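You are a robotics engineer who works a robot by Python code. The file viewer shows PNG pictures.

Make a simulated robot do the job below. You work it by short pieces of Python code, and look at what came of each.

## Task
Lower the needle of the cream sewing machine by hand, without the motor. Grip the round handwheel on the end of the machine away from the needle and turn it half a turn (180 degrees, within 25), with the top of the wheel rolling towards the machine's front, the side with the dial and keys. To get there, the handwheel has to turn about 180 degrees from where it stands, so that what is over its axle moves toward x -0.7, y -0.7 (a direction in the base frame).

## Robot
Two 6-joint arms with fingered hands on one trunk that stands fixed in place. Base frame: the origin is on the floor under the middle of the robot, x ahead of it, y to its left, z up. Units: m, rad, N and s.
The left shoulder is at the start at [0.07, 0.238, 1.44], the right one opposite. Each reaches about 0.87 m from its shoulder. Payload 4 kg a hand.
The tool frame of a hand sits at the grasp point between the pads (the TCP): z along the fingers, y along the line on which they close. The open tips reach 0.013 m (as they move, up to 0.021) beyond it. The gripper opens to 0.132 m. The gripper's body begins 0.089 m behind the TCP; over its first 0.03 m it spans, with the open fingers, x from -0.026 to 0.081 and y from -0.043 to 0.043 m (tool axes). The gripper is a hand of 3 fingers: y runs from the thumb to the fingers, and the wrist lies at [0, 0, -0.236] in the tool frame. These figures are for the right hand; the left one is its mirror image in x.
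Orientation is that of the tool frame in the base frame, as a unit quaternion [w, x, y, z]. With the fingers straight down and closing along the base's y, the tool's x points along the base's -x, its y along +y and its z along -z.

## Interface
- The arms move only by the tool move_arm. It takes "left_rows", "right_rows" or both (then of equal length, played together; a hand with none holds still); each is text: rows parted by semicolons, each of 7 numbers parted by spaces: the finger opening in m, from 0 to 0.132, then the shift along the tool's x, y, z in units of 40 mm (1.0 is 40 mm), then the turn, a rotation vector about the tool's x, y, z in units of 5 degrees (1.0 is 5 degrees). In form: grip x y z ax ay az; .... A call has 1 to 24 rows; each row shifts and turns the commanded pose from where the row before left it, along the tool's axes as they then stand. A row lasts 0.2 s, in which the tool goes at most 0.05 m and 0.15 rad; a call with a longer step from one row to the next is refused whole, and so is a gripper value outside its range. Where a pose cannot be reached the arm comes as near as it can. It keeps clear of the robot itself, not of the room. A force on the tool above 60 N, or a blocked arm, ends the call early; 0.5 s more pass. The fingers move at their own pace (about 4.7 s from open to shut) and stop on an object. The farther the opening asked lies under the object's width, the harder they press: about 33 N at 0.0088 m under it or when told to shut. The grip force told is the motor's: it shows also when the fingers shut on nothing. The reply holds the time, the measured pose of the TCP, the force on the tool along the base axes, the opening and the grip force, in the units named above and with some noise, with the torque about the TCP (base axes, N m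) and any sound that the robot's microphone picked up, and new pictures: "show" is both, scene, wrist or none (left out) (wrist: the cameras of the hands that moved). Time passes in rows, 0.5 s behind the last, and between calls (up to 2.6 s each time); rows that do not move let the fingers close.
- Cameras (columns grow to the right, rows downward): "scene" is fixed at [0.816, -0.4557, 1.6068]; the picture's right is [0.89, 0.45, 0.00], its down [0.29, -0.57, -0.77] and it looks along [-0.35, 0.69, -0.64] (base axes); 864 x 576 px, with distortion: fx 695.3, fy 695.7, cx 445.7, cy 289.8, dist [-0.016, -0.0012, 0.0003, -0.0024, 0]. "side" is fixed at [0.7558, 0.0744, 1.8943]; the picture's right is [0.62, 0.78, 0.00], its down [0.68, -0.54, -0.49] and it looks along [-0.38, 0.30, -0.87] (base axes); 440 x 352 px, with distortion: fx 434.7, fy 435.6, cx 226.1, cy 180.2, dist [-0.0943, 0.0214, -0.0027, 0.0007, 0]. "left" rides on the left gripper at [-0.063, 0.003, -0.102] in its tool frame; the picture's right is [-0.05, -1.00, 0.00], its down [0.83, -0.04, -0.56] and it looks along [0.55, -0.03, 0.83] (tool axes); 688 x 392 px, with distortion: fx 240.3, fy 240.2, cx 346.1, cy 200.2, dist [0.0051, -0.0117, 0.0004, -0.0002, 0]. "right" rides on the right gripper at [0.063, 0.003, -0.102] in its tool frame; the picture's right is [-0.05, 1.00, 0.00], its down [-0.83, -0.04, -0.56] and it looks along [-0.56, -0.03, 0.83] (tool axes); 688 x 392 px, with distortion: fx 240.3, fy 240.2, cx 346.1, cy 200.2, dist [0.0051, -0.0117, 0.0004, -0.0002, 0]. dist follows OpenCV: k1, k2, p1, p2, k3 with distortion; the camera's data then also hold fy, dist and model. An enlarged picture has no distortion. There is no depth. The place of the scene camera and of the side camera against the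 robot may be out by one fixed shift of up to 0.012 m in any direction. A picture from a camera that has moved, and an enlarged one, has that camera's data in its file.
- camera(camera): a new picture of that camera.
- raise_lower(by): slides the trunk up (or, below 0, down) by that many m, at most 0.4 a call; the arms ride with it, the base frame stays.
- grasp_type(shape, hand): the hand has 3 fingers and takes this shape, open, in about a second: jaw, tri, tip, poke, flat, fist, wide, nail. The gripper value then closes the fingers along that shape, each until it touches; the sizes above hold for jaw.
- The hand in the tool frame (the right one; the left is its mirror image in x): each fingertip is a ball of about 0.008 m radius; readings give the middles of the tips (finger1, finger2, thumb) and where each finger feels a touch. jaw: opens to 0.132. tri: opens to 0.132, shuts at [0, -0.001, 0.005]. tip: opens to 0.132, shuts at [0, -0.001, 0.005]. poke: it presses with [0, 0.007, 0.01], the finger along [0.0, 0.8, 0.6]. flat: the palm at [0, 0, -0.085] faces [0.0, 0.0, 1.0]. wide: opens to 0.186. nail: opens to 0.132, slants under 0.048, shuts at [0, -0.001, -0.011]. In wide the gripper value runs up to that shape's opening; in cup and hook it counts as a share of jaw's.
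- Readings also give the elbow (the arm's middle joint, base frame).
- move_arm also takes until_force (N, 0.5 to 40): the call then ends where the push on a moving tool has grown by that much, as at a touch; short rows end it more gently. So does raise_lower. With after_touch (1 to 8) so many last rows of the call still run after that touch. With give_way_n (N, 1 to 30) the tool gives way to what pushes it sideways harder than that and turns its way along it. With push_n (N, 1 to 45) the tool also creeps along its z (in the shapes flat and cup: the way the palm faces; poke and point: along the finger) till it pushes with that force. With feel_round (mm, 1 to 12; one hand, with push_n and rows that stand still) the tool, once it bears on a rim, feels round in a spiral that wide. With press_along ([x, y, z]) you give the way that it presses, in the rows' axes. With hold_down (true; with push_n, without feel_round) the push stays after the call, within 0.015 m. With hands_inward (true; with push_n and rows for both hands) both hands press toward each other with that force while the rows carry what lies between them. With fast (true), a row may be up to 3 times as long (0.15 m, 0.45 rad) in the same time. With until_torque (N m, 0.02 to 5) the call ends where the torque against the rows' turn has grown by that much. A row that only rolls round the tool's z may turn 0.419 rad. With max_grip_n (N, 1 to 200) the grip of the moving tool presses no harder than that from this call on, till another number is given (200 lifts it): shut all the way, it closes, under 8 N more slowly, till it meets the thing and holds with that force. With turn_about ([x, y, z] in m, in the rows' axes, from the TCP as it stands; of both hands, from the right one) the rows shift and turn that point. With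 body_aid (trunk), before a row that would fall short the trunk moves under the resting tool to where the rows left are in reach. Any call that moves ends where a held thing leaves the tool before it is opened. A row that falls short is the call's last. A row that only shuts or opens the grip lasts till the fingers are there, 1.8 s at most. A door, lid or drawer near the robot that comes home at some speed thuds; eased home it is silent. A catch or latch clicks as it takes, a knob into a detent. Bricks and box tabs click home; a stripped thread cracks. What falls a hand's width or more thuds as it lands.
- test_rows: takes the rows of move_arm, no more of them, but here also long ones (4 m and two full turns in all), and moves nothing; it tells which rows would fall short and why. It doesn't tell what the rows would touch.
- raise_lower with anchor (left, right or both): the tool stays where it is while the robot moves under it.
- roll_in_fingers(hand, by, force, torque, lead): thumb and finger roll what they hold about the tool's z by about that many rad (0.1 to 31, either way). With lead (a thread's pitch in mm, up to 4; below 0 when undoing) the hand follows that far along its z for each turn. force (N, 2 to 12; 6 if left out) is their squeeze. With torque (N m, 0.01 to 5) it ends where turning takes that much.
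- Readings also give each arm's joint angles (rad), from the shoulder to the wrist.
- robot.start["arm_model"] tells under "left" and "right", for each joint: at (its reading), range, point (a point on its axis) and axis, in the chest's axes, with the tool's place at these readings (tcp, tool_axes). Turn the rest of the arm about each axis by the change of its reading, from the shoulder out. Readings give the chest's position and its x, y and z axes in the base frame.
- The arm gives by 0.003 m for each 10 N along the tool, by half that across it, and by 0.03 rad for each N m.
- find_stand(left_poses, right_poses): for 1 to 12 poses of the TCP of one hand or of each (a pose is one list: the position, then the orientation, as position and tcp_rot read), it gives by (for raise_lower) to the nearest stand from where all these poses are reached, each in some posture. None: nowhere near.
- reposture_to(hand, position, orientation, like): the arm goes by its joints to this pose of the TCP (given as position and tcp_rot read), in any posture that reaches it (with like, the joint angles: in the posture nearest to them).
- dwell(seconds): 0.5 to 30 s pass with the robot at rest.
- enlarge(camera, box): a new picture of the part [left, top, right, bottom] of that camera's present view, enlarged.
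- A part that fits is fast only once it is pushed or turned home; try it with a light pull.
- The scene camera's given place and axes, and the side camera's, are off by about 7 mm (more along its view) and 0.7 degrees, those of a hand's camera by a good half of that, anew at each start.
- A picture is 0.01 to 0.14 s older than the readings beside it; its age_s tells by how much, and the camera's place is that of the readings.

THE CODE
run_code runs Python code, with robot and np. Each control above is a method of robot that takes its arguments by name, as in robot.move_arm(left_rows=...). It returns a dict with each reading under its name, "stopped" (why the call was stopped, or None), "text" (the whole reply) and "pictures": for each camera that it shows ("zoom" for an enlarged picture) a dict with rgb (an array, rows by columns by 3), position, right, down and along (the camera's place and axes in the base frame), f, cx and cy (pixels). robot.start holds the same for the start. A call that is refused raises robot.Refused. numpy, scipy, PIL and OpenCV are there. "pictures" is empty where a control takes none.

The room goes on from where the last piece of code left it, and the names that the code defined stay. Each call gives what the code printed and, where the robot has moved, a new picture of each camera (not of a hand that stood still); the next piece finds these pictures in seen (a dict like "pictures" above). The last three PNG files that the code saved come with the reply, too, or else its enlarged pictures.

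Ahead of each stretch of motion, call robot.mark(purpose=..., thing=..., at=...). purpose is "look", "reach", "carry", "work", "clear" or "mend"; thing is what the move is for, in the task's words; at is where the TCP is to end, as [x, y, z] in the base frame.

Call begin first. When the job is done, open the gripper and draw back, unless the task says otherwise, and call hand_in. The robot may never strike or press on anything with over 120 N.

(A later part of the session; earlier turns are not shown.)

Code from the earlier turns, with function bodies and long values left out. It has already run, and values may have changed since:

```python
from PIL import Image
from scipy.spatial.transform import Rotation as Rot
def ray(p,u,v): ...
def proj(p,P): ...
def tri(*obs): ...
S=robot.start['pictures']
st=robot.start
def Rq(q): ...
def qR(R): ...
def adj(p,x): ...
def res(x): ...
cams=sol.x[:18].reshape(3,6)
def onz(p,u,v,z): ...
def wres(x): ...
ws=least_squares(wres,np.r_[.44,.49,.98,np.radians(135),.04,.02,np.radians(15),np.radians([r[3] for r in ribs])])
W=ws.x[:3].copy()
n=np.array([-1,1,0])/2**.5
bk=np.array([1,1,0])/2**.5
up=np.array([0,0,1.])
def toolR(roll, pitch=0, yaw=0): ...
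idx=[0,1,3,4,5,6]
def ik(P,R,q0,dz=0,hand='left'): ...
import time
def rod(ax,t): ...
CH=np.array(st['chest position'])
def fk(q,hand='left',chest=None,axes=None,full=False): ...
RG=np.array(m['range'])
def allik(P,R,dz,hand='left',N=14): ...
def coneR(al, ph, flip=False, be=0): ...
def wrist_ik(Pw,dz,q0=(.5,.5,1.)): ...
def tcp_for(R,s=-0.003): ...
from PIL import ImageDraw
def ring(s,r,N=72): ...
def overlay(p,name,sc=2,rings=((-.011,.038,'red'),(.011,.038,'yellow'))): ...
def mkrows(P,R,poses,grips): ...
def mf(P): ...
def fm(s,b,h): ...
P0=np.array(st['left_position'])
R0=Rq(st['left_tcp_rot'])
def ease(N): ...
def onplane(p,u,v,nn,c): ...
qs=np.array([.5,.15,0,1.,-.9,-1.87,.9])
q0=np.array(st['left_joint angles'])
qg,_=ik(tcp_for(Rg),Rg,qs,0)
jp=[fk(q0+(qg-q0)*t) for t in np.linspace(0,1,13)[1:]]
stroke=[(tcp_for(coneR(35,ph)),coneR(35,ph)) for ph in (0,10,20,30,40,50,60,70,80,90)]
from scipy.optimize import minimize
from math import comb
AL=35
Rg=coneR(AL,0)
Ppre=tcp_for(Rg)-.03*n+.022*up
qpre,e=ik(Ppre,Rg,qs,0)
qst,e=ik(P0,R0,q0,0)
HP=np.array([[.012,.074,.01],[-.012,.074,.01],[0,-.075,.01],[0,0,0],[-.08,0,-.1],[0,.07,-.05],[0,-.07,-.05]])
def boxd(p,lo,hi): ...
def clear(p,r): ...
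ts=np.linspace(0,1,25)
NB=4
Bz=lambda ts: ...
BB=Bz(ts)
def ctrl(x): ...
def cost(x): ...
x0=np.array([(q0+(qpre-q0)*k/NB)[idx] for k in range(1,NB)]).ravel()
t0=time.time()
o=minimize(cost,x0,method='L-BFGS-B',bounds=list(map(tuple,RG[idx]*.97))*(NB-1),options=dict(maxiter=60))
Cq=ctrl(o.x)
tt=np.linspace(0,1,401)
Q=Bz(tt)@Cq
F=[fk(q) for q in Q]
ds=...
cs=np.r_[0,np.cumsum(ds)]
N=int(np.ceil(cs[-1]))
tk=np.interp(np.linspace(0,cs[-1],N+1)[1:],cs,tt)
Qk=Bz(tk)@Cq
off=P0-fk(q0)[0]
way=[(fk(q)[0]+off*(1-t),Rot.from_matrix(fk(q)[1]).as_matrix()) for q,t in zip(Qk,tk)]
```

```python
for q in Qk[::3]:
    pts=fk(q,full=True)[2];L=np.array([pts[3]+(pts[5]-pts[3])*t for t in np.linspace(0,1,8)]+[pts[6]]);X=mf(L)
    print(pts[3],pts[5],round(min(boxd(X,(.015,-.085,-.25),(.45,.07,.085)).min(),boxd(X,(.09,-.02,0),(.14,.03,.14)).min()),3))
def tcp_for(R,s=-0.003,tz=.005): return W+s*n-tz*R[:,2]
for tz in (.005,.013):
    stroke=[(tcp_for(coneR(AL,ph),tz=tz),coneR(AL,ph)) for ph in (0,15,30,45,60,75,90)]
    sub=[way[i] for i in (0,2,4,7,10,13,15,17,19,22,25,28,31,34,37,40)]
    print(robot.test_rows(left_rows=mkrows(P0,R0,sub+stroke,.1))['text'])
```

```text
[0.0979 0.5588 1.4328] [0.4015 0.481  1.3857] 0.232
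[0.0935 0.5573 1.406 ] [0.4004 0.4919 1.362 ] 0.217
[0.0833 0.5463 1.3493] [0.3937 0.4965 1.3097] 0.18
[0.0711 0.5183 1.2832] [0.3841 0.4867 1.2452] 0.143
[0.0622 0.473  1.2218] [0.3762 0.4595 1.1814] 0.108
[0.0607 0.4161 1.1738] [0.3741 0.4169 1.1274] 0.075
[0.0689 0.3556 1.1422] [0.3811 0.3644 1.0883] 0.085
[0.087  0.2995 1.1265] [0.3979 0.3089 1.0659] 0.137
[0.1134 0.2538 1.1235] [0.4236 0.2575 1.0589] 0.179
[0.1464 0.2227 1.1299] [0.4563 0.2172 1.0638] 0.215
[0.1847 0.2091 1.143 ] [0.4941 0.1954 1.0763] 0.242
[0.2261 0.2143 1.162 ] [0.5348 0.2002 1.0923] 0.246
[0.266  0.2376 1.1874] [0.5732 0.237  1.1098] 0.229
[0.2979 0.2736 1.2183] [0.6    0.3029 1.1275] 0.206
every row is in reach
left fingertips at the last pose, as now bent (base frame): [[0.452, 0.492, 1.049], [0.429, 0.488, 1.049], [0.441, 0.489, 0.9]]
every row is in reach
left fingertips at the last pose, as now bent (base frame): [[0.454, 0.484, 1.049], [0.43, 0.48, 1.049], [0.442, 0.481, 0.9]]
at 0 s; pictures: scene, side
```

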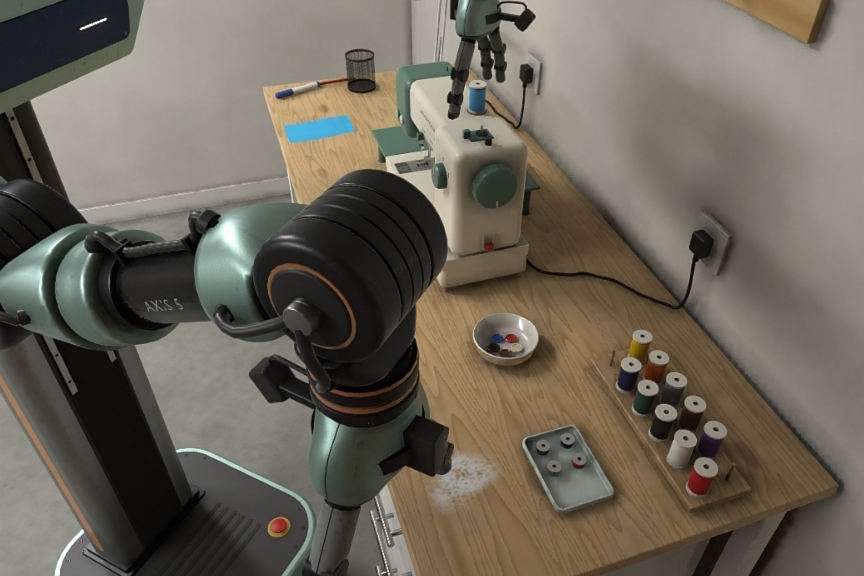

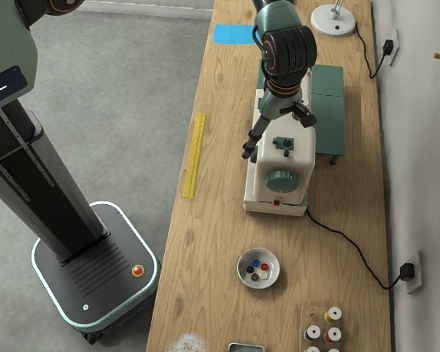

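```python
def armclear(q):
    pts=fk(q,full=True)[2];L=np.array([pts[3]+(pts[5]-pts[3])*t for t in np.linspace(0,1,6)]+[pts[6]]);X=mf(L)
    return min(boxd(X,(.015,-.085,-.25),(.45,.07,.085)).min(),boxd(X,(.09,-.02,0),(.14,.03,.14)).min())
def cost2(x):
    Q=BB@ctrl(x)
    return cost(x)+sum(300*max(0,.145-armclear(q))**2+20*max(0,.02-q[1])**2 for q in Q)
o=minimize(cost2,o.x,method='L-BFGS-B',bounds=list(map(tuple,RG[idx]*.97))*(NB-1),options=dict(maxiter=80));print(o.fun)
Cq=ctrl(o.x)
Q=Bz(tt)@Cq;F=[fk(q) for q in Q]
ds=np.array([max(np.linalg.norm(F[i+1][0]-F[i][0])/.04,Rot.from_matrix(F[i][1].T@F[i+1][1]).magnitude()/.135,np.abs(Q[i+1]-Q[i]).max()/.16) for i in range(400)]);cs=np.r_[0,np.cumsum(ds)];N=int(np.ceil(cs[-1]));print(N)
tk=np.interp(np.linspace(0,cs[-1],N+1)[1:],cs,tt);Qk=Bz(tk)@Cq
way=[(fk(q)[0]+off*(1-t),Rot.from_matrix(fk(q)[1]).as_matrix()) for q,t in zip(Qk,tk)]
for q,(p,r) in zip(Qk,way): print(np.round(q,2),np.round(mf(p)[0],3),np.round(clear(p,r),3),round(armclear(q),3))
print(robot.test_rows(left_rows=mkrows(P0,R0,way[:24],.1))['text'])
sub=[way[i] for i in np.round(np.linspace(0,N-1,17)).astype(int)]
print(robot.test_rows(left_rows=mkrows(P0,R0,sub+stroke,.1))['text'])
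```

```text
3.933195926476787
42
[-0.21  1.62  0.    1.89 -1.53  1.27 -1.18] [-0.001 -0.03   0.171] [0.032 0.287 0.284] 0.227
[-0.25  1.66  0.    1.86 -1.43  1.14 -1.15] [-0.021 -0.025  0.172] [0.048 0.277 0.277] 0.225
[-0.28  1.68  0.    1.84 -1.33  1.02 -1.12] [-0.041 -0.021  0.173] [0.056 0.269 0.271] 0.222
[-0.31  1.69  0.    1.82 -1.25  0.91 -1.1 ] [-0.06  -0.019  0.174] [0.052 0.263 0.266] 0.218
[-0.34  1.69  0.    1.81 -1.17  0.81 -1.09] [-0.078 -0.017  0.176] [0.057 0.259 0.261] 0.212
[-0.36  1.67  0.    1.81 -1.09  0.72 -1.07] [-0.094 -0.014  0.178] [0.068 0.256 0.256] 0.205
[-0.37  1.64  0.    1.81 -1.02  0.64 -1.06] [-0.109 -0.012  0.179] [0.082 0.254 0.253] 0.198
[-0.38  1.61  0.    1.81 -0.96  0.56 -1.04] [-0.121 -0.01   0.182] [0.096 0.254 0.251] 0.189
[-0.39  1.56  0.    1.82 -0.9   0.48 -1.03] [-0.131 -0.008  0.184] [0.099 0.255 0.25 ] 0.181
[-0.4   1.52  0.    1.82 -0.85  0.41 -1.02] [-0.14  -0.005  0.186] [0.103 0.257 0.249] 0.172
[-0.4   1.46  0.    1.83 -0.8   0.34 -1.01] [-0.147 -0.002  0.188] [0.109 0.26  0.248] 0.163
[-0.4   1.4   0.    1.85 -0.75  0.28 -1.  ] [-0.152  0.001  0.189] [0.117 0.264 0.248] 0.156
[-0.39  1.33  0.    1.86 -0.71  0.21 -0.98] [-0.157  0.004  0.191] [0.125 0.27  0.248] 0.15
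[-0.39  1.27  0.    1.87 -0.68  0.15 -0.97] [-0.16   0.007  0.193] [0.123 0.277 0.25 ] 0.144
[-0.38  1.19  0.    1.89 -0.65  0.09 -0.96] [-0.162  0.01   0.194] [0.114 0.269 0.253] 0.139
[-0.37  1.12  0.    1.9  -0.62  0.02 -0.94] [-0.164  0.013  0.196] [0.105 0.261 0.256] 0.137
[-0.35  1.04  0.    1.92 -0.6  -0.04 -0.93] [-0.166  0.017  0.197] [0.098 0.254 0.26 ] 0.138
[-0.34  0.96  0.    1.93 -0.58 -0.11 -0.91] [-0.166  0.02   0.198] [0.094 0.248 0.264] 0.142
[-0.32  0.89  0.    1.94 -0.57 -0.17 -0.89] [-0.167  0.024  0.198] [0.092 0.243 0.269] 0.139
[-0.3   0.81  0.    1.96 -0.56 -0.24 -0.86] [-0.166  0.028  0.198] [0.092 0.238 0.271] 0.139
[-0.27  0.73  0.    1.97 -0.55 -0.31 -0.84] [-0.166  0.032  0.197] [0.095 0.235 0.265] 0.14
[-0.25  0.65  0.    1.97 -0.55 -0.38 -0.81] [-0.165  0.035  0.196] [0.1   0.232 0.26 ] 0.144
[-0.22  0.57  0.    1.98 -0.56 -0.46 -0.78] [-0.164  0.039  0.193] [0.107 0.231 0.255] 0.149
[-0.19  0.5   0.    1.98 -0.56 -0.54 -0.74] [-0.162  0.043  0.189] [0.115 0.231 0.251] 0.155
[-0.16  0.43  0.    1.97 -0.58 -0.62 -0.7 ] [-0.16   0.046  0.184] [0.125 0.232 0.248] 0.162
[-0.12  0.36  0.    1.97 -0.59 -0.7  -0.66] [-0.158  0.049  0.178] [0.135 0.235 0.245] 0.169
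[-0.08  0.3   0.    1.95 -0.61 -0.79 -0.61] [-0.156  0.051  0.169] [0.128 0.24  0.243] 0.177
[-0.04  0.25  0.    1.93 -0.63 -0.88 -0.56] [-0.153  0.052  0.16 ] [0.115 0.246 0.24 ] 0.185
[-0.    0.2   0.    1.9  -0.65 -0.97 -0.5 ] [-0.151  0.052  0.149] [0.105 0.254 0.238] 0.193
[ 0.04  0.15  0.    1.87 -0.68 -1.06 -0.44] [-0.148  0.051  0.137] [0.096 0.251 0.235] 0.201
[ 0.09  0.12  0.    1.82 -0.7  -1.16 -0.37] [-0.145  0.049  0.125] [0.09  0.244 0.23 ] 0.208
[ 0.14  0.09  0.    1.77 -0.73 -1.26 -0.3 ] [-0.141  0.046  0.112] [0.087 0.238 0.215] 0.216
[ 0.19  0.06  0.    1.71 -0.75 -1.36 -0.22] [-0.137  0.043  0.099] [0.085 0.233 0.202] 0.221
[ 0.25  0.05  0.    1.63 -0.77 -1.45 -0.14] [-0.131  0.039  0.088] [0.083 0.229 0.191] 0.224
[ 0.3   0.05  0.    1.54 -0.79 -1.54 -0.06] [-0.124  0.035  0.077] [0.081 0.226 0.182] 0.225
[ 0.36  0.05  0.    1.45 -0.8  -1.63  0.03] [-0.116  0.031  0.067] [0.078 0.224 0.175] 0.222
[ 0.42  0.05  0.    1.33 -0.8  -1.71  0.12] [-0.105  0.027  0.059] [0.074 0.224 0.169] 0.219
[ 0.48  0.07  0.    1.21 -0.8  -1.79  0.21] [-0.094  0.024  0.052] [0.07  0.224 0.165] 0.215
[ 0.55  0.09  0.    1.07 -0.78 -1.85  0.31] [-0.08   0.02   0.045] [0.064 0.225 0.161] 0.21
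[ 0.61  0.11  0.    0.92 -0.75 -1.9   0.41] [-0.066  0.016  0.039] [0.057 0.229 0.157] 0.206
[ 0.68  0.13  0.    0.76 -0.71 -1.93  0.5 ] [-0.051  0.009  0.032] [0.05  0.236 0.149] 0.202
[ 0.74  0.15  0.    0.6  -0.66 -1.95  0.59] [-0.037 -0.     0.025] [0.037 0.246 0.139] 0.2
left hand would fall short: row 17, 18, 19, 20, 21 (row 17: the arm can't take that pose from this posture; short by 0.003 m and 0.122 rad; another posture of the arm reaches the last pose; with body_aid the robot looks for a place from which the rows are in reach)
left fingertips at the last pose, as now bent (base frame): [[0.604, 0.341, 1.136], [0.607, 0.337, 1.16], [0.569, 0.48, 1.18]]
left hand would fall short: row 4, 8, 9, 10 (row 4: the arm can't take that pose from this posture; short by 0.011 m and 0.14 rad; another posture of the arm reaches the last pose; with body_aid the robot looks for a place from which the rows are in reach)
left fingertips at the last pose, as now bent (base frame): [[0.454, 0.484, 1.049], [0.43, 0.479, 1.049], [0.442, 0.48, 0.9]]
at 0 s; pictures: scene, side
```

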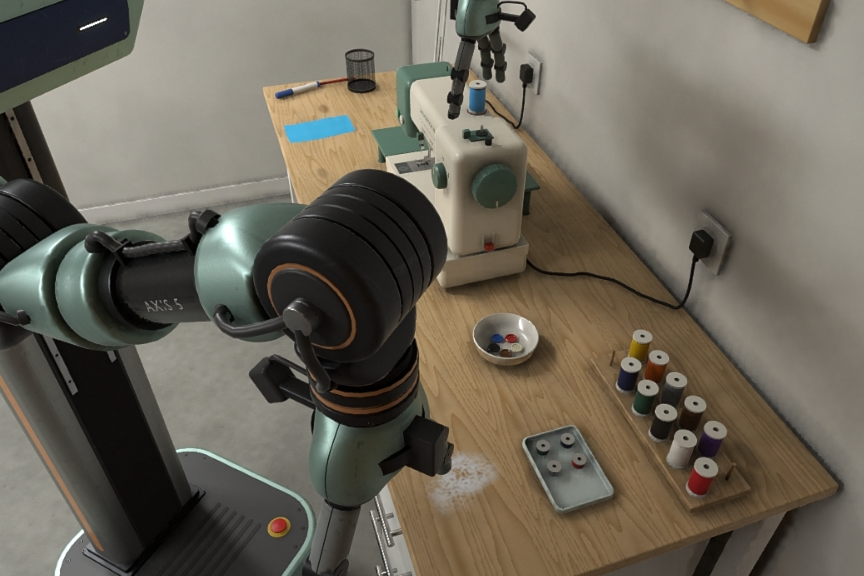

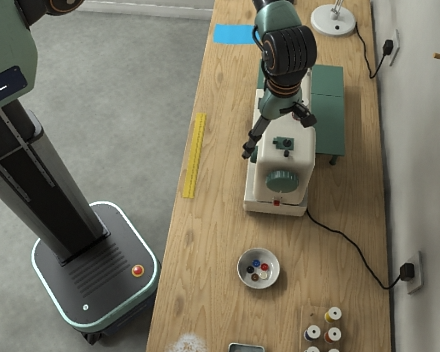

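```python
def build(x):
    Cq=ctrl(x);Q=Bz(tt)@Cq;F=[fk(q) for q in Q]
    ds=np.array([max(np.linalg.norm(F[i+1][0]-F[i][0])/.04,Rot.from_matrix(F[i][1].T@F[i+1][1]).magnitude()/.135,np.abs(Q[i+1]-Q[i]).max()/.16) for i in range(400)]);cs=np.r_[0,np.cumsum(ds)];N=int(np.ceil(cs[-1]))
    tk=np.interp(np.linspace(0,cs[-1],N+1)[1:],cs,tt);Qk=Bz(tk)@Cq
    return Qk,[(fk(q)[0]+off*(1-t),Rot.from_matrix(fk(q)[1]).as_matrix()) for q,t in zip(Qk,tk)]
var={}
for q5c,wj in ((-1.6,.03),(-1.6,.1),(-1.3,.1)):
    def cost3(x):
        Q=BB@ctrl(x)
        return cost2(x)+wj*24*(np.diff(Q,axis=0)**2).sum()+3*(np.exp(-(Q[:,5]/.5)**2)*(Q[:,4]-q5c)**2).sum()+100*(np.maximum(0,np.diff(Q[:8,1])+.03)**2).sum()
    oo=minimize(cost3,x0,method='L-BFGS-B',bounds=list(map(tuple,RG[idx]*.97))*(NB-1),options=dict(maxiter=70))
    Qk,way=build(oo.x);var[q5c,wj]=(Qk,way);N=len(way)
    print('==',q5c,wj,N,'len',np.linalg.norm(np.diff([p for p,_ in way],axis=0),axis=1).sum(),'arm',min(map(armclear,Qk)),np.min([clear(*w) for w in way],0))
    for q,(p,r) in list(zip(Qk,way))[::3]: print(np.round(q,2),np.round(mf(p)[0],3))
    print(robot.test_rows(left_rows=mkrows(P0,R0,way[:24],.1))['text'])
    sub=[way[i] for i in np.round(np.linspace(0,N-1,17)).astype(int)]
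    print(robot.test_rows(left_rows=mkrows(P0,R0,sub+stroke,.1))['text'])
```

```text
== -1.6 0.03 40 len 0.6217288113867657 arm 0.13065724598514405 [0.0372 0.1733 0.1393]
[-0.14  1.54  0.    1.91 -1.62  1.34 -1.16] [-0.006 -0.024  0.176]
[-0.08  1.45  0.    1.85 -1.58  1.1  -1.02] [-0.071  0.005  0.19 ]
[-0.04  1.29  0.    1.8  -1.57  0.87 -0.92] [-0.129  0.03   0.202]
[-0.01  1.09  0.    1.75 -1.58  0.64 -0.83] [-0.176  0.052  0.217]
[ 0.03  0.88  0.    1.7  -1.59  0.41 -0.75] [-0.209  0.073  0.232]
[ 0.07  0.67  0.    1.65 -1.6   0.17 -0.67] [-0.226  0.094  0.245]
[ 0.12  0.48  0.    1.6  -1.6  -0.09 -0.58] [-0.228  0.112  0.25 ]
[ 0.17  0.3   0.    1.54 -1.59 -0.36 -0.49] [-0.217  0.125  0.243]
[ 0.24  0.16  0.    1.46 -1.55 -0.64 -0.38] [-0.197  0.129  0.223]
[ 0.31  0.06  0.    1.37 -1.49 -0.94 -0.25] [-0.173  0.122  0.19 ]
[ 0.4   0.01  0.    1.25 -1.37 -1.25 -0.09] [-0.146  0.103  0.146]
[ 0.51  0.01  0.    1.09 -1.2  -1.55  0.11] [-0.115  0.076  0.1  ]
[ 0.63  0.07  0.    0.87 -0.96 -1.79  0.34] [-0.078  0.042  0.059]
[ 0.74  0.15  0.    0.6  -0.66 -1.95  0.59] [-0.037 -0.     0.025]
every row is in reach
left fingertips at the last pose, as now bent (base frame): [[0.718, 0.397, 1.162], [0.72, 0.385, 1.182], [0.635, 0.491, 1.244]]
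every row is in reach
left fingertips at the last pose, as now bent (base frame): [[0.454, 0.484, 1.049], [0.43, 0.479, 1.049], [0.442, 0.48, 0.9]]
== -1.6 0.1 40 len 0.6250099053641561 arm 0.1302375786726015 [0.0372 0.1685 0.1393]
[-0.14  1.54  0.    1.9  -1.62  1.34 -1.16] [-0.006 -0.024  0.176]
[-0.08  1.44  0.    1.85 -1.59  1.1  -1.03] [-0.071  0.006  0.19 ]
[-0.04  1.28  0.    1.8  -1.57  0.87 -0.91] [-0.129  0.031  0.202]
[-0.    1.09  0.    1.75 -1.58  0.64 -0.81] [-0.176  0.052  0.217]
[ 0.03  0.88  0.    1.7  -1.59  0.41 -0.72] [-0.209  0.074  0.232]
[ 0.07  0.68  0.    1.65 -1.6   0.18 -0.63] [-0.226  0.094  0.244]
[ 0.12  0.49  0.    1.6  -1.6  -0.07 -0.53] [-0.228  0.113  0.248]
[ 0.17  0.32  0.    1.53 -1.58 -0.34 -0.43] [-0.218  0.127  0.241]
[ 0.23  0.18  0.    1.46 -1.54 -0.61 -0.31] [-0.199  0.132  0.219]
[ 0.31  0.07  0.    1.36 -1.47 -0.91 -0.18] [-0.176  0.127  0.184]
[ 0.4   0.02  0.    1.24 -1.35 -1.21 -0.02] [-0.149  0.109  0.14 ]
[ 0.51  0.02  0.    1.07 -1.18 -1.51  0.16] [-0.118  0.081  0.093]
[ 0.63  0.07  0.    0.86 -0.95 -1.77  0.37] [-0.079  0.045  0.054]
[ 0.74  0.15  0.    0.6  -0.66 -1.95  0.59] [-0.037 -0.     0.025]
every row is in reach
left fingertips at the last pose, as now bent (base frame): [[0.721, 0.394, 1.161], [0.722, 0.383, 1.182], [0.64, 0.495, 1.237]]
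every row is in reach
left fingertips at the last pose, as now bent (base frame): [[0.454, 0.484, 1.049], [0.43, 0.479, 1.049], [0.442, 0.481, 0.9]]
== -1.3 0.1 41 len 0.6350340294319565 arm 0.13362949698805682 [0.0351 0.149  0.1393]
[-0.14  1.54  0.    1.89 -1.6   1.35 -1.17] [-0.003 -0.025  0.175]
[-0.1   1.47  0.    1.81 -1.49  1.13 -1.06] [-0.06   0.003  0.189]
[-0.06  1.35  0.    1.75 -1.41  0.91 -0.96] [-0.113  0.027  0.204]
[-0.03  1.18  0.    1.71 -1.36  0.7  -0.87] [-0.158  0.048  0.22 ]
[ 0.01  1.    0.    1.68 -1.33  0.48 -0.78] [-0.191  0.07   0.237]
[ 0.05  0.81  0.    1.65 -1.31  0.26 -0.69] [-0.21   0.093  0.251]
[ 0.09  0.63  0.    1.62 -1.3   0.02 -0.59] [-0.215  0.115  0.257]
[ 0.14  0.45  0.    1.59 -1.3  -0.23 -0.49] [-0.208  0.133  0.252]
[ 0.2   0.3   0.    1.54 -1.29 -0.49 -0.37] [-0.193  0.144  0.232]
[ 0.27  0.17  0.    1.47 -1.27 -0.78 -0.24] [-0.173  0.143  0.199]
[ 0.36  0.08  0.    1.36 -1.22 -1.09 -0.09] [-0.152  0.128  0.155]
[ 0.46  0.04  0.    1.2  -1.14 -1.41  0.09] [-0.127  0.098  0.108]
[ 0.58  0.06  0.    0.98 -0.98 -1.69  0.29] [-0.093  0.06   0.066]
[ 0.71  0.13  0.    0.7  -0.75 -1.9   0.52] [-0.051  0.017  0.034]
every row is in reach
left fingertips at the last pose, as now bent (base frame): [[0.716, 0.398, 1.177], [0.716, 0.388, 1.198], [0.65, 0.514, 1.245]]
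every row is in reach
left fingertips at the last pose, as now bent (base frame): [[0.454, 0.484, 1.05], [0.43, 0.48, 1.05], [0.442, 0.481, 0.901]]
at 0 s; pictures: scene, side
```

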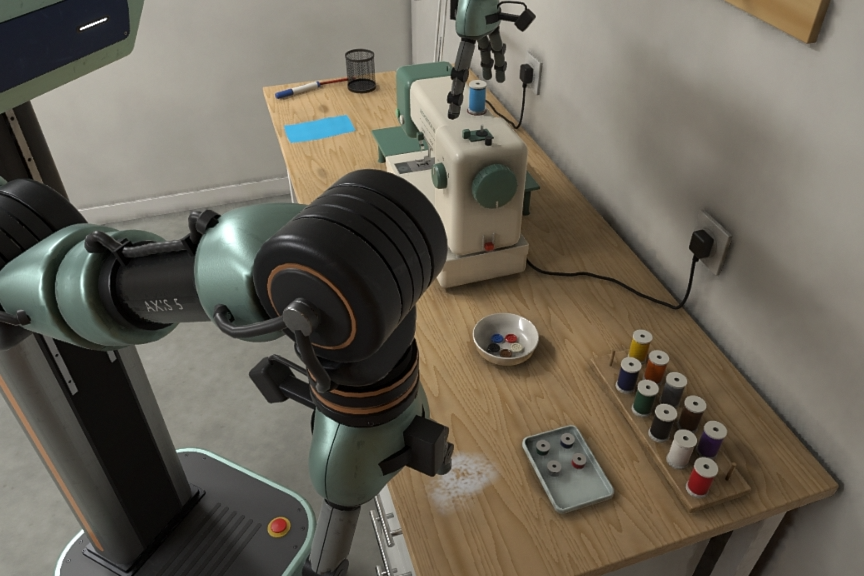

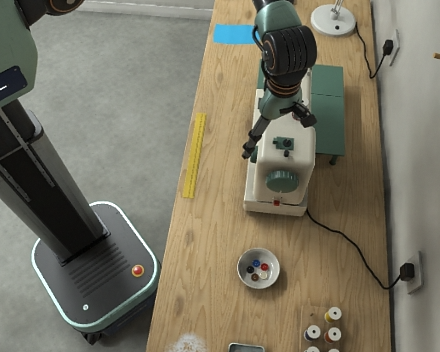

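```python
Qk,way=var[-1.6,.03]
grips=list(np.round(np.interp(np.arange(40),[0,20,29,39],[.132,.132,.096,.096]),4))
robot.mark(purpose="reach",thing="handwheel",at=[float(v) for v in tcp_for(Rg)])
r=robot.move_arm(left_rows=mkrows(P0,R0,way[:24],grips[:24]));print(r['text'])
cmd=way[23]
if r['stopped'] is None and np.abs(np.array(r['left_joint angles'])-Qk[23]).max()<.5 and np.linalg.norm(np.array(r['left_position'])-cmd[0])<.01:
    r=robot.move_arm(left_rows=mkrows(*cmd,way[24:],grips[24:]));print(r['text']);cmd=way[-1]
print(np.array(r['left_position'])-cmd[0],np.degrees(Rot.from_matrix(Rq(r['left_tcp_rot'])@cmd[1].T).as_rotvec()))
```

```text
clock: 5.3
left_position: [0.676, 0.4382, 1.2049]
left_tcp_rot: [-0.402, 0.628, 0.016, 0.666]
left_ft_force: [0.3, 0.1, 0.0]
left_moment: [-0.02, -0.03, -0.02]
left_opening: 0.1202
left_finger_force: 0.0
left_shape: jaw
left_fingertips: [[-0.012, 0.064, 0.0072], [0.0123, 0.0636, 0.0073], [-0.0006, -0.0637, 0.0064]]
left_joint angles: [0.195, 0.206, 0.0, 1.527, -1.531, -0.555, -0.457]
left_elbow: [0.1615, 0.3011, 1.1388]
right_position: [0.6563, -0.2377, 1.1609]
right_tcp_rot: [-0.001, -0.001, 1.0, -0.001]
right_ft_force: [-0.5, 0.2, 0.0]
right_moment: [-0.01, 0.02, -0.01]
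right_opening: 0.1321
right_finger_force: 0.0
right_shape: jaw
right_fingertips: [[0.0123, 0.0743, 0.0053], [-0.0116, 0.0744, 0.0046], [-0.0002, -0.0748, 0.004]]
right_joint angles: [0.995, -0.002, 0.0, 1.023, -0.002, -2.016, -1.571]
right_elbow: [0.3567, -0.238, 1.2925]
left joints allow a turn about the tool's z of: [2.443, -3.316]
trunk travel left (down, up): [-0.886, 0.054]
chest position: [0.0049, -0.0015, 1.4394]
chest axes: [[1.0, 0.0, -0.0033], [0.0, 1.0, 0.0], [0.0033, 0.0, 1.0]]
clock: 9.7
left_position: [0.4639, 0.4669, 0.9988]
left_tcp_rot: [-0.426, 0.34, 0.82, 0.175]
left_ft_force: [0.2, 0.3, -0.2]
left_moment: [0.03, 0.0, -0.03]
left_opening: 0.0953
left_finger_force: 0.0
left_shape: jaw
left_fingertips: [[-0.0116, 0.0559, 0.0042], [0.0124, 0.0561, 0.0043], [-0.0007, -0.0566, 0.0049]]
left_joint angles: [0.681, 0.162, 0.0, 0.74, -0.658, -2.0, 0.541]
left_elbow: [0.2897, 0.29, 1.2134]
right_position: [0.6563, -0.2372, 1.161]
right_tcp_rot: [-0.001, -0.001, 1.0, -0.001]
right_ft_force: [0.1, -0.1, 0.2]
right_moment: [0.01, 0.01, 0.01]
right_opening: 0.1321
right_finger_force: 0.0
right_shape: jaw
right_fingertips: [[0.0123, 0.0743, 0.0053], [-0.0116, 0.0744, 0.0046], [-0.0002, -0.0748, 0.004]]
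right_joint angles: [0.993, -0.002, 0.0, 1.026, -0.002, -2.018, -1.571]
right_elbow: [0.3561, -0.2368, 1.2878]
left joints allow a turn about the tool's z of: [3.491, -2.443]
trunk travel left (down, up): [-0.886, 0.054]
chest position: [0.0053, -0.001, 1.4393]
chest axes: [[1.0, 0.0, -0.0036], [0.0, 1.0, -0.0004], [0.0036, 0.0004, 1.0]]
[-0.0039  0.0008  0.0014] [-0.2208 -0.0037  0.0387]
at 10 s; pictures: scene, left, side
```

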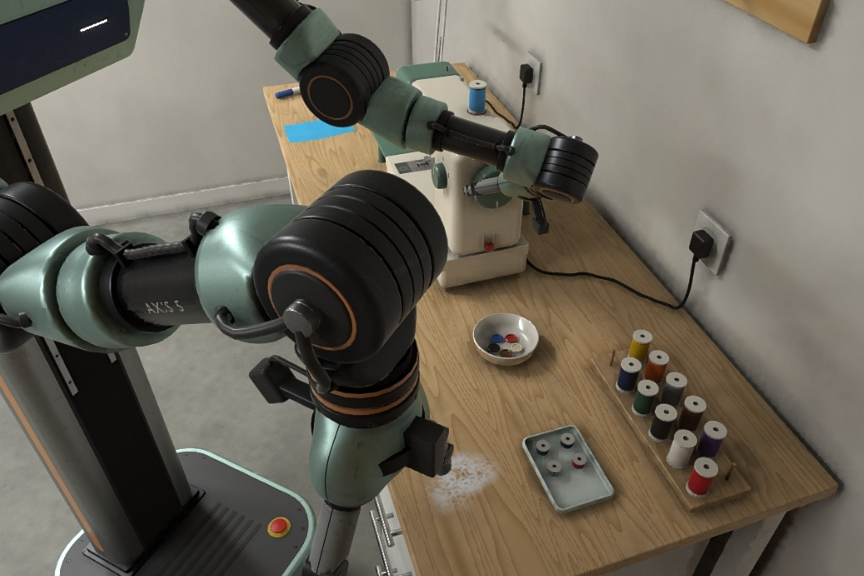

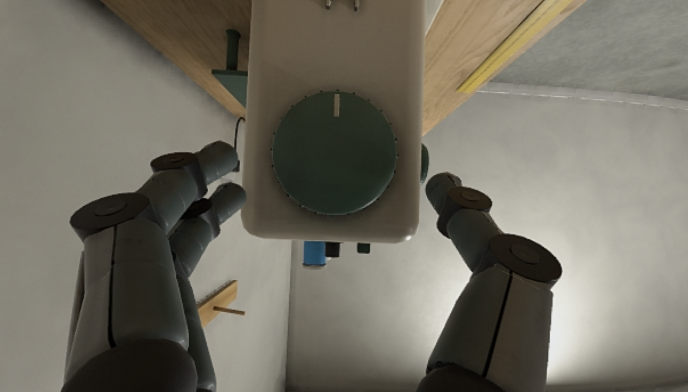

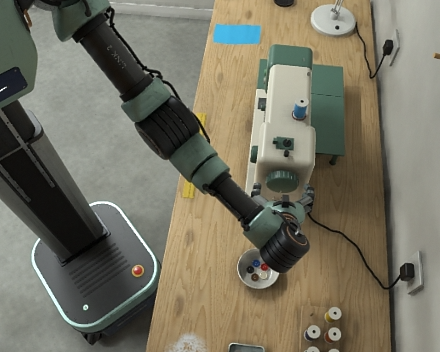

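```python
rl=robot.enlarge(camera="left",box=[170,70,500,240]);L1=rl['pictures']['zoom'];print(rl['text'],rl.keys())
S1=robot.enlarge(camera="side",box=[240,160,325,225])['pictures']['zoom']
# nominal camera in tool
Rc=np.stack([S['left'][k] for k in('right','down','along')],1);Rct=R0.T@Rc;pct=R0.T@(S['left']['position']-P0);print(pct)
def toolpose(p):
    R=np.stack([p[k] for k in('right','down','along')],1)@Rct.T;R=Rot.from_matrix(R).as_matrix();return np.array(p['position'])-R@pct,R
Pn,Rn=toolpose(L1);print(Pn,Pn-cmd[0],toolpose(seen['left'])[0])
def adjL(p,x):
    _,R=toolpose(p);M=R@R0.T;return adj(p,np.r_[M@x[:3],M@x[3:]])
L1a=adjL(L1,cams[2]);S1a=adj(S1,cams[1])
tp=Pn+np.array(r['left_fingertips'])@Rn.T
def overlay(p,name,sc=2,rings=((-.008,.0384,'red'),(.008,.0384,'yellow')),tp=None):
    im=Image.fromarray(p['rgb']);im=im.resize((im.width*sc,im.height*sc),Image.BICUBIC).point(lambda v:min(255,int(255*(v/255)**.6)));dr=ImageDraw.Draw(im)
    for s,r,c in rings: dr.line([tuple(x) for x in proj(p,ring(s,r))*sc],fill=c)
    if tp is not None:
        for X in tp:
            u,v=proj(p,X)[0]*sc;rr=sc*p['f']*.008/((X-p['position'])@p['along']);dr.ellipse([u-rr,v-rr,u+rr,v+rr],outline='cyan')
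    im.save(name)
overlay(L1a,'o1.png',tp=tp,rings=((-.008,.0384,'red'),));overlay(S1a,'o2.png',tp=tp)
```

```text
2.08 times; it has an f, cx and cy of its own dict_keys(['stopped', 'text', '2.08 times; it has an f, cx and cy of its own', 'pictures'])
[-0.0632  0.0027 -0.1025]
[0.4654 0.4675 0.998 ] [-0.0024  0.0014  0.0006] [0.4654 0.4675 0.998 ]
at 10 s; pictures: o1.png, o2.png
```

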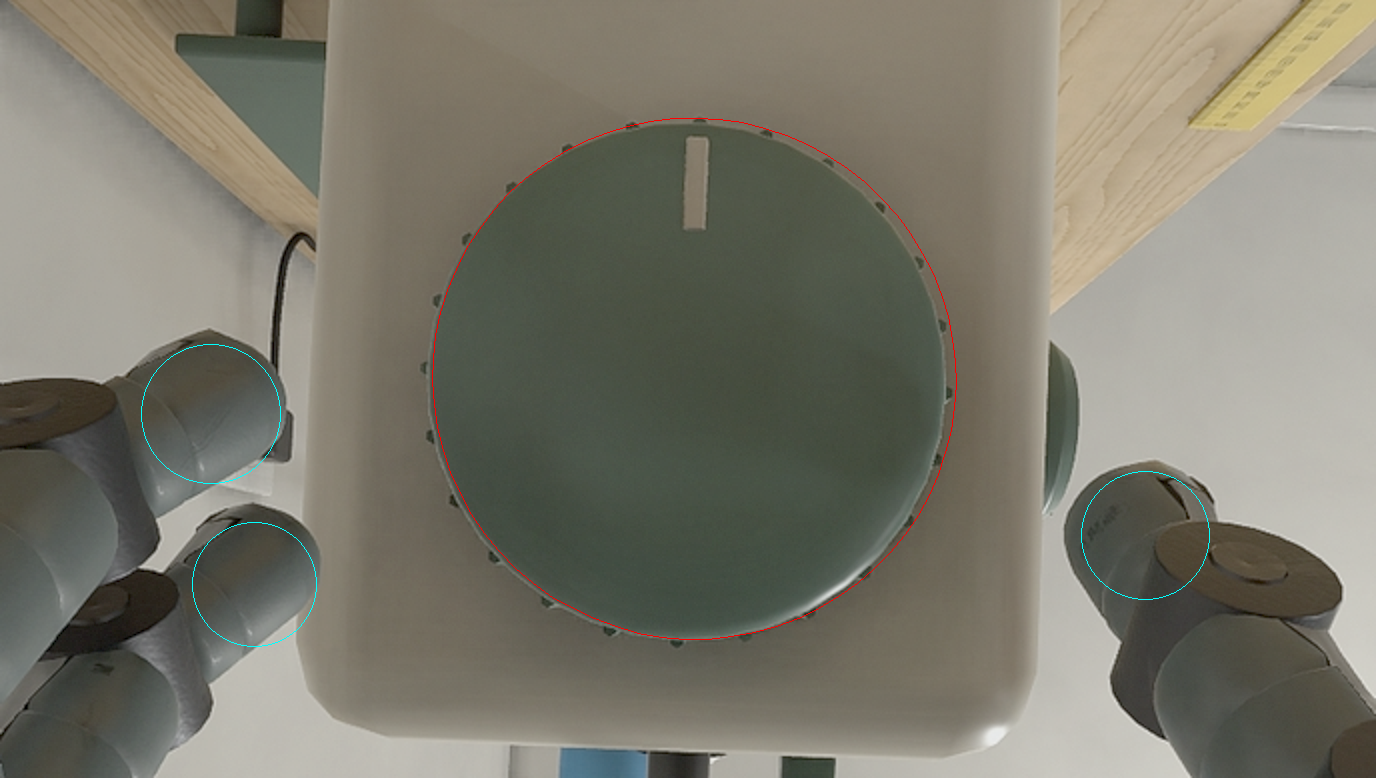

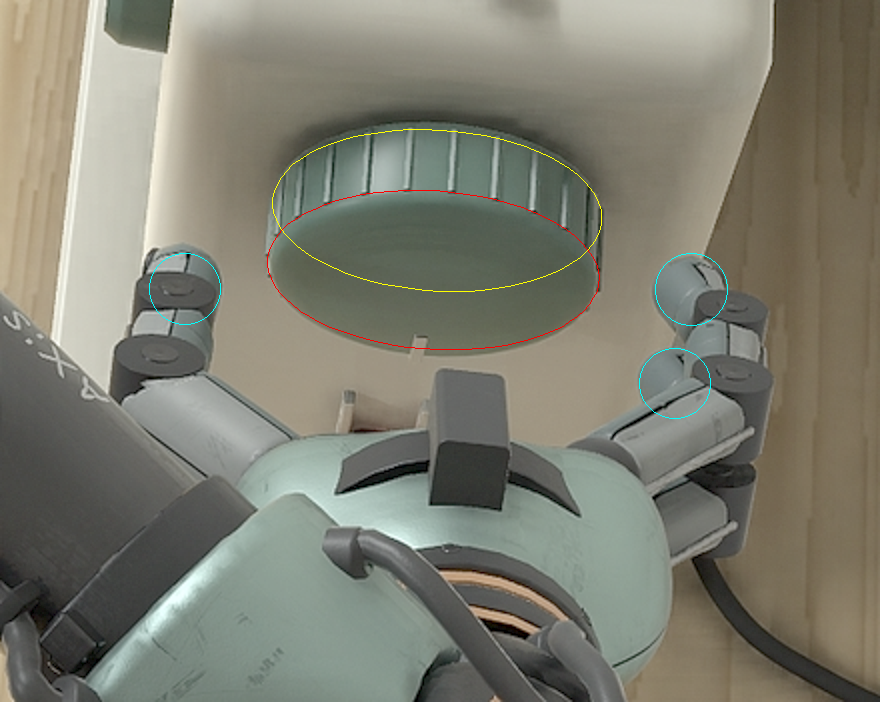

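```python
import re
W=ws.x[:3]+.0008*bk+.0007*up
print(way[23][0])
def cmd_tips(rows):
    t=robot.test_rows(left_rows=rows)['text'];return np.array(eval(re.search(r'\[\[.*\]\]',t).group(0))),t
T0,t=cmd_tips('0.096 0 0 0 0 0 0');ft=np.array(r['left_fingertips'])
print(t);print((T0-(cmd[0]+ft@cmd[1].T)).mean(0),(T0-(Pn+ft@Rn.T)).mean(0))
print(np.degrees(Rot.from_matrix(Rn@cmd[1].T).as_rotvec()))
def pose(ph,s=-.003): R=coneR(AL,ph);return tcp_for(R,s,.0045),R
print(robot.test_rows(left_rows=mkrows(Pn,Rn,[pose(p) for p in range(0,96,5)],.096))['text'])
q=np.array(r['left_joint angles'])
print(fk(q,chest=r['chest position'],axes=r['chest axes'])[0]-r['left_position'])
for ph in range(-5,96,10):
    q,e=ik(*pose(ph),q,-.004);print(ph,q,round(e,4))
```

```text
[0.6774 0.4389 1.2041]
every row is in reach
left fingertips at the last pose, as now bent (base frame): [[0.506, 0.503, 0.987], [0.496, 0.513, 1.007], [0.421, 0.428, 0.997]]
[-0.0039 -0.0004  0.0021] [-0.0015 -0.0018  0.0016]
[-0.1104 -0.0845  0.0859]
every row is in reach
left fingertips at the last pose, as now bent (base frame): [[0.451, 0.488, 1.033], [0.428, 0.484, 1.031], [0.447, 0.493, 0.919]]
[-0.0015 -0.0027  0.0034]
-5 [ 0.7386  0.2018  0.      0.5401 -0.5977 -1.9079  0.536 ] 0.0
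5 [ 0.6077  0.1854  0.      0.7725 -0.6596 -1.9249  0.6189] 0.0
15 [ 0.5185  0.1641  0.      0.9109 -0.7358 -1.9019  0.7262] 0.0
25 [ 0.4491  0.1395  0.      0.9988 -0.8234 -1.861   0.8493] 0.0
35 [ 0.3946  0.1134  0.      1.0473 -0.9199 -1.8115  0.9881] 0.0
45 [ 0.3543  0.088   0.      1.0602 -1.0227 -1.7611  1.1444] 0.0
55 [ 0.3295  0.0653  0.      1.0383 -1.1291 -1.717   1.3194] 0.0
65 [ 0.3226  0.0471  0.      0.9802 -1.2356 -1.6862  1.514 ] 0.0
75 [ 0.3381  0.0344  0.      0.8808 -1.3377 -1.6746  1.7291] 0.0
85 [ 0.385   0.0273  0.      0.7251 -1.4289 -1.6857  1.9701] 0.0
95 [ 0.5014  0.0254  0.      0.4387 -1.4963 -1.7196  2.2726] 0.0
at 10 s; pictures: scene, side
```

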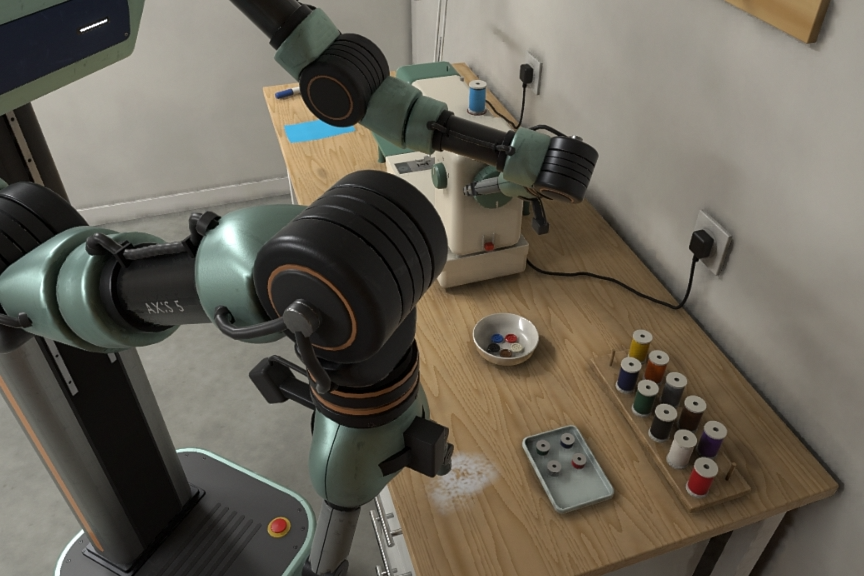

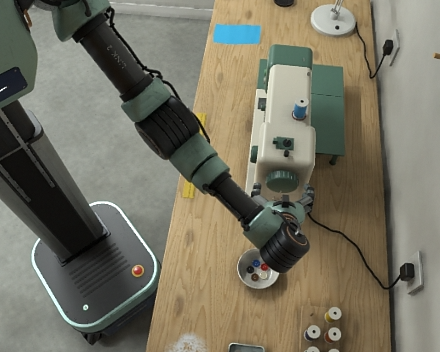

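```python
cmd=(cmd[0]+np.array([-.003,.001,.001]),cmd[1])
def rep(r):
    P=np.array(r['left_position']);R=Rq(r['left_tcp_rot']);B=np.stack([n,bk,up],1)
    print('stopped',r['stopped'],'err(s,b,h)',(P-cmd[0])@B,'rot',np.degrees(Rot.from_matrix(R@cmd[1].T).as_rotvec())@B)
    print(' F',np.array(r['left_ft_force'])@B,'M',np.array(r['left_moment'])@B,'open',r['left_opening'],'grip',r['left_finger_force'],'q',r['left_joint angles'],'chest',r['chest position'])
    X=mf(P+np.array(r['left_fingertips'])@R.T);print(' tips',X.round(4).tolist(),'rad',np.hypot(X[:,1],X[:,2]))
    print(' ',[l for l in r['text'].split('\n') if not l.startswith(('right','chest','trunk','left_pos','left_tcp','left_ft','left_mom','left_open','left_finger_f','left_shape','left_joint','left_elbow','left joints'))])
tgt=pose(0,-.0035)
ps=[(cmd[0]+(tgt[0]-cmd[0])*t,tgt[1]) for t in ease(8)]
r=robot.move_arm(left_rows=mkrows(*cmd,ps,.096),until_force=4);cmd=tgt;rep(r)
L2=robot.enlarge(camera="left",box=[170,90,500,300])['pictures']['zoom']
S2=robot.enlarge(camera="side",box=[240,160,325,225])['pictures']['zoom']
tp=toolpose(L2)[0]+np.array(r['left_fingertips'])@toolpose(L2)[1].T;print(mf(tp))
overlay(adjL(L2,cams[2]),'o1.png',tp=tp,rings=((-.008,.0384,'red'),));overlay(adj(S2,cams[1]),'o2.png',tp=tp)
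```

```text
stopped None err(s,b,h) [-0.0016 -0.0006  0.0019] rot [ 0.1576  0.1168 -0.0085]
 F [-0.9192 -0.3536  0.4   ] M [0.0071 0.0212 0.01  ] open 0.0953 grip 0.0 q [0.628, 0.195, 0.0, 0.745, -0.625, -1.955, 0.553] chest [0.0043, 0.001, 1.4383]
 tips [[-0.012, 0.0552, -0.0076], [0.0018, 0.0555, 0.012], [-0.0052, -0.0572, 0.0012]] rad [0.0558 0.0568 0.0573]
  ['clock: 11.7', 'left_fingertips: [[-0.0116, 0.0559, 0.0042], [0.0124, 0.0561, 0.0043], [-0.0007, -0.0566, 0.0049]]']
[[-0.0097  0.0547 -0.0095]
 [ 0.0042  0.055   0.0101]
 [-0.003  -0.0578 -0.0006]]
at 12 s; pictures: scene, left, side, o1.png, o2.png
```

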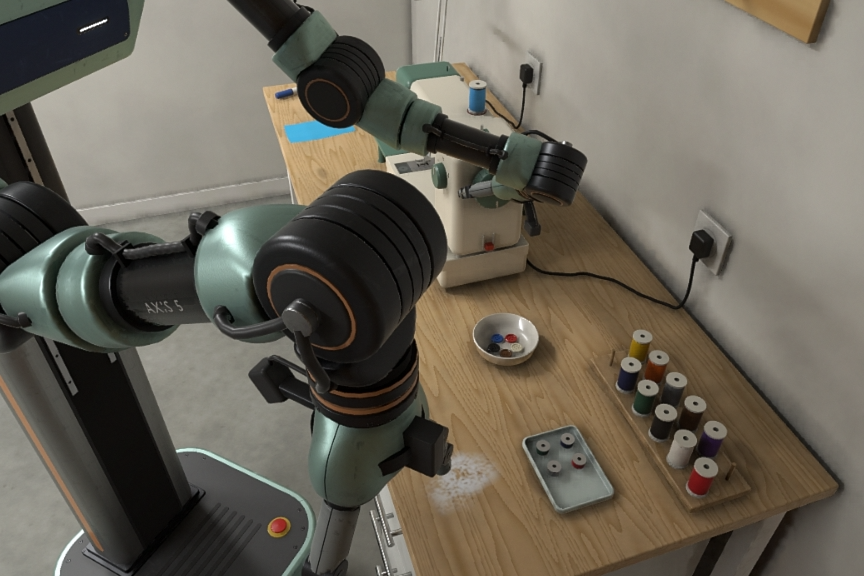

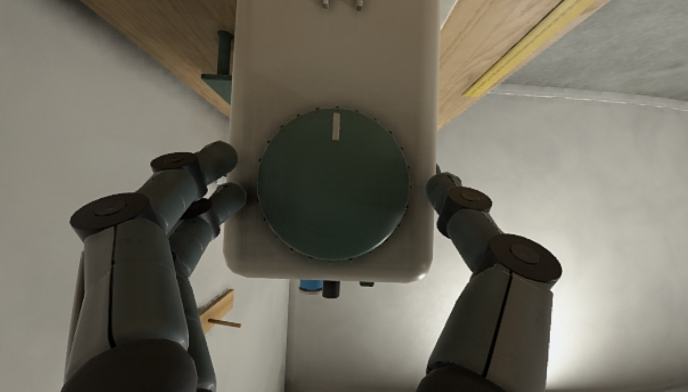

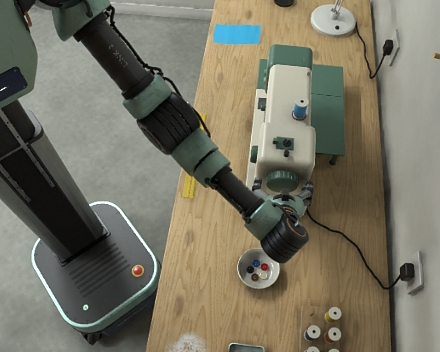

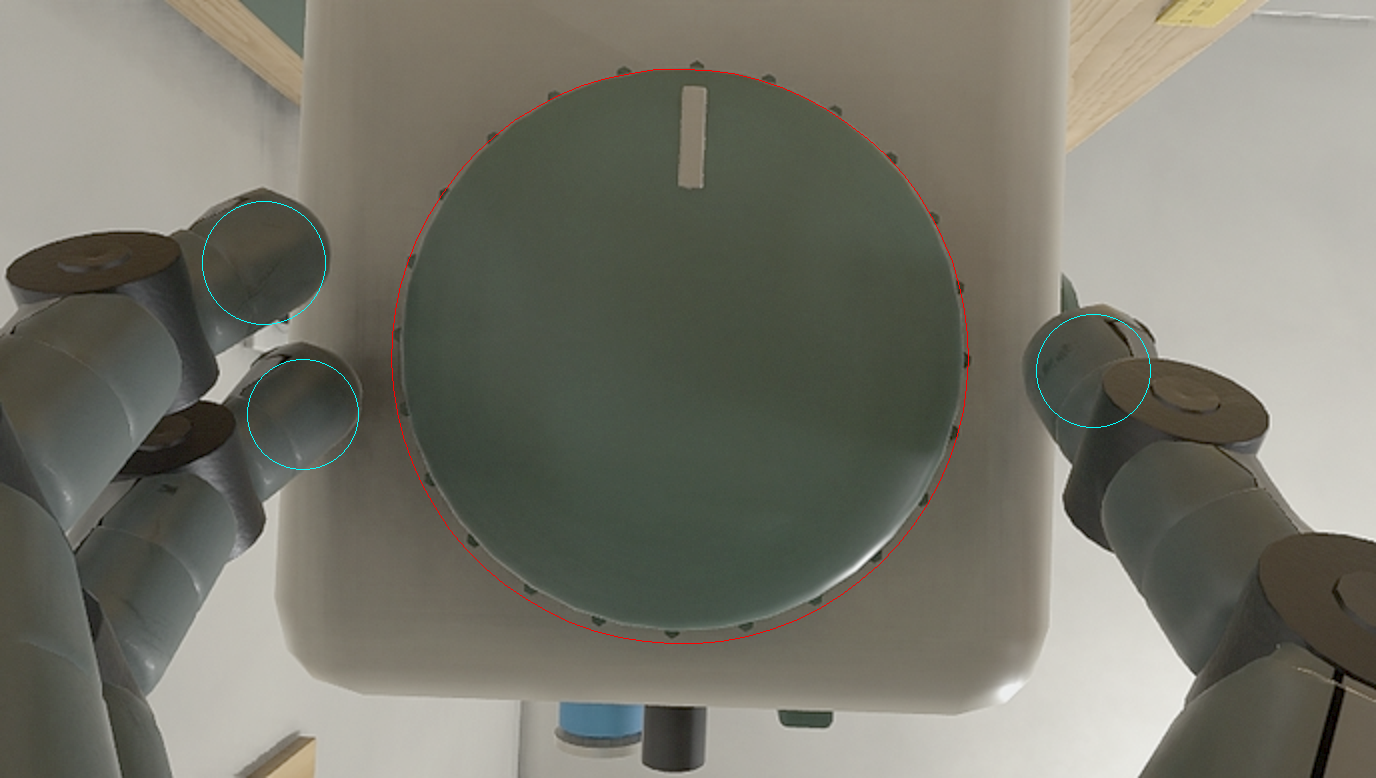

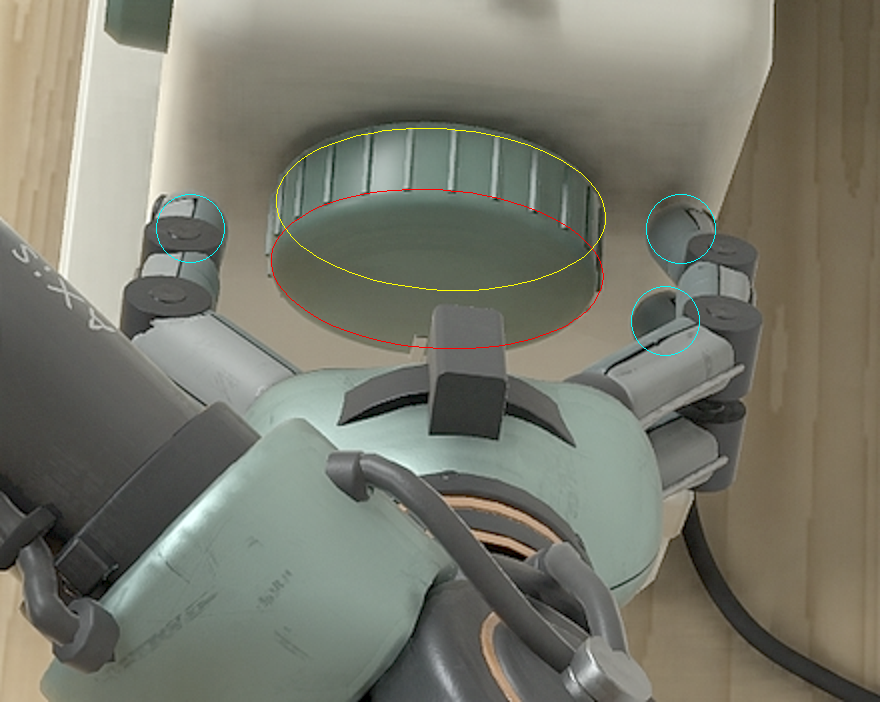

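```python
tgt=pose(0,-.003)
r=robot.move_arm(left_rows=mkrows(*cmd,[tgt]*4,.06),max_grip_n=20);cmd=tgt;rep(r)
L3=robot.enlarge(camera="left",box=[170,90,500,300])['pictures']['zoom']
S3=robot.enlarge(camera="side",box=[240,160,325,225])['pictures']['zoom']
```

```text
stopped None err(s,b,h) [0.001  0.0018 0.0012] rot [-0.0041 -0.1463 -0.2122]
 F [ 0.7778  3.0406 -0.5   ] M [-0.0636  0.0212 -0.04  ] open 0.0657 grip 19.8 q [0.632, 0.197, 0.0, 0.74, -0.625, -1.948, 0.555] chest [0.0062, 0.0022, 1.4392]
 tips [[-0.0095, 0.0395, -0.0087], [0.0051, 0.042, 0.01], [-0.0023, -0.0425, 0.0018]] rad [0.0404 0.0432 0.0426]
  ['clock: 13.4', 'left_mean force: [1.61, 1.49, 0.03]', 'left_fingertips: [[-0.0123, 0.0377, 0.0042], [0.0114, 0.0402, 0.0054], [0.0003, -0.0443, 0.0038]]', 'left_touch: [[-0.0113, 0.0335, 0.0053], [0.011, 0.035, 0.0064], [0.001, -0.0385, 0.0038]]']
at 13 s; pictures: scene, left, side, 109_zoom.png, 110_zoom.png
```

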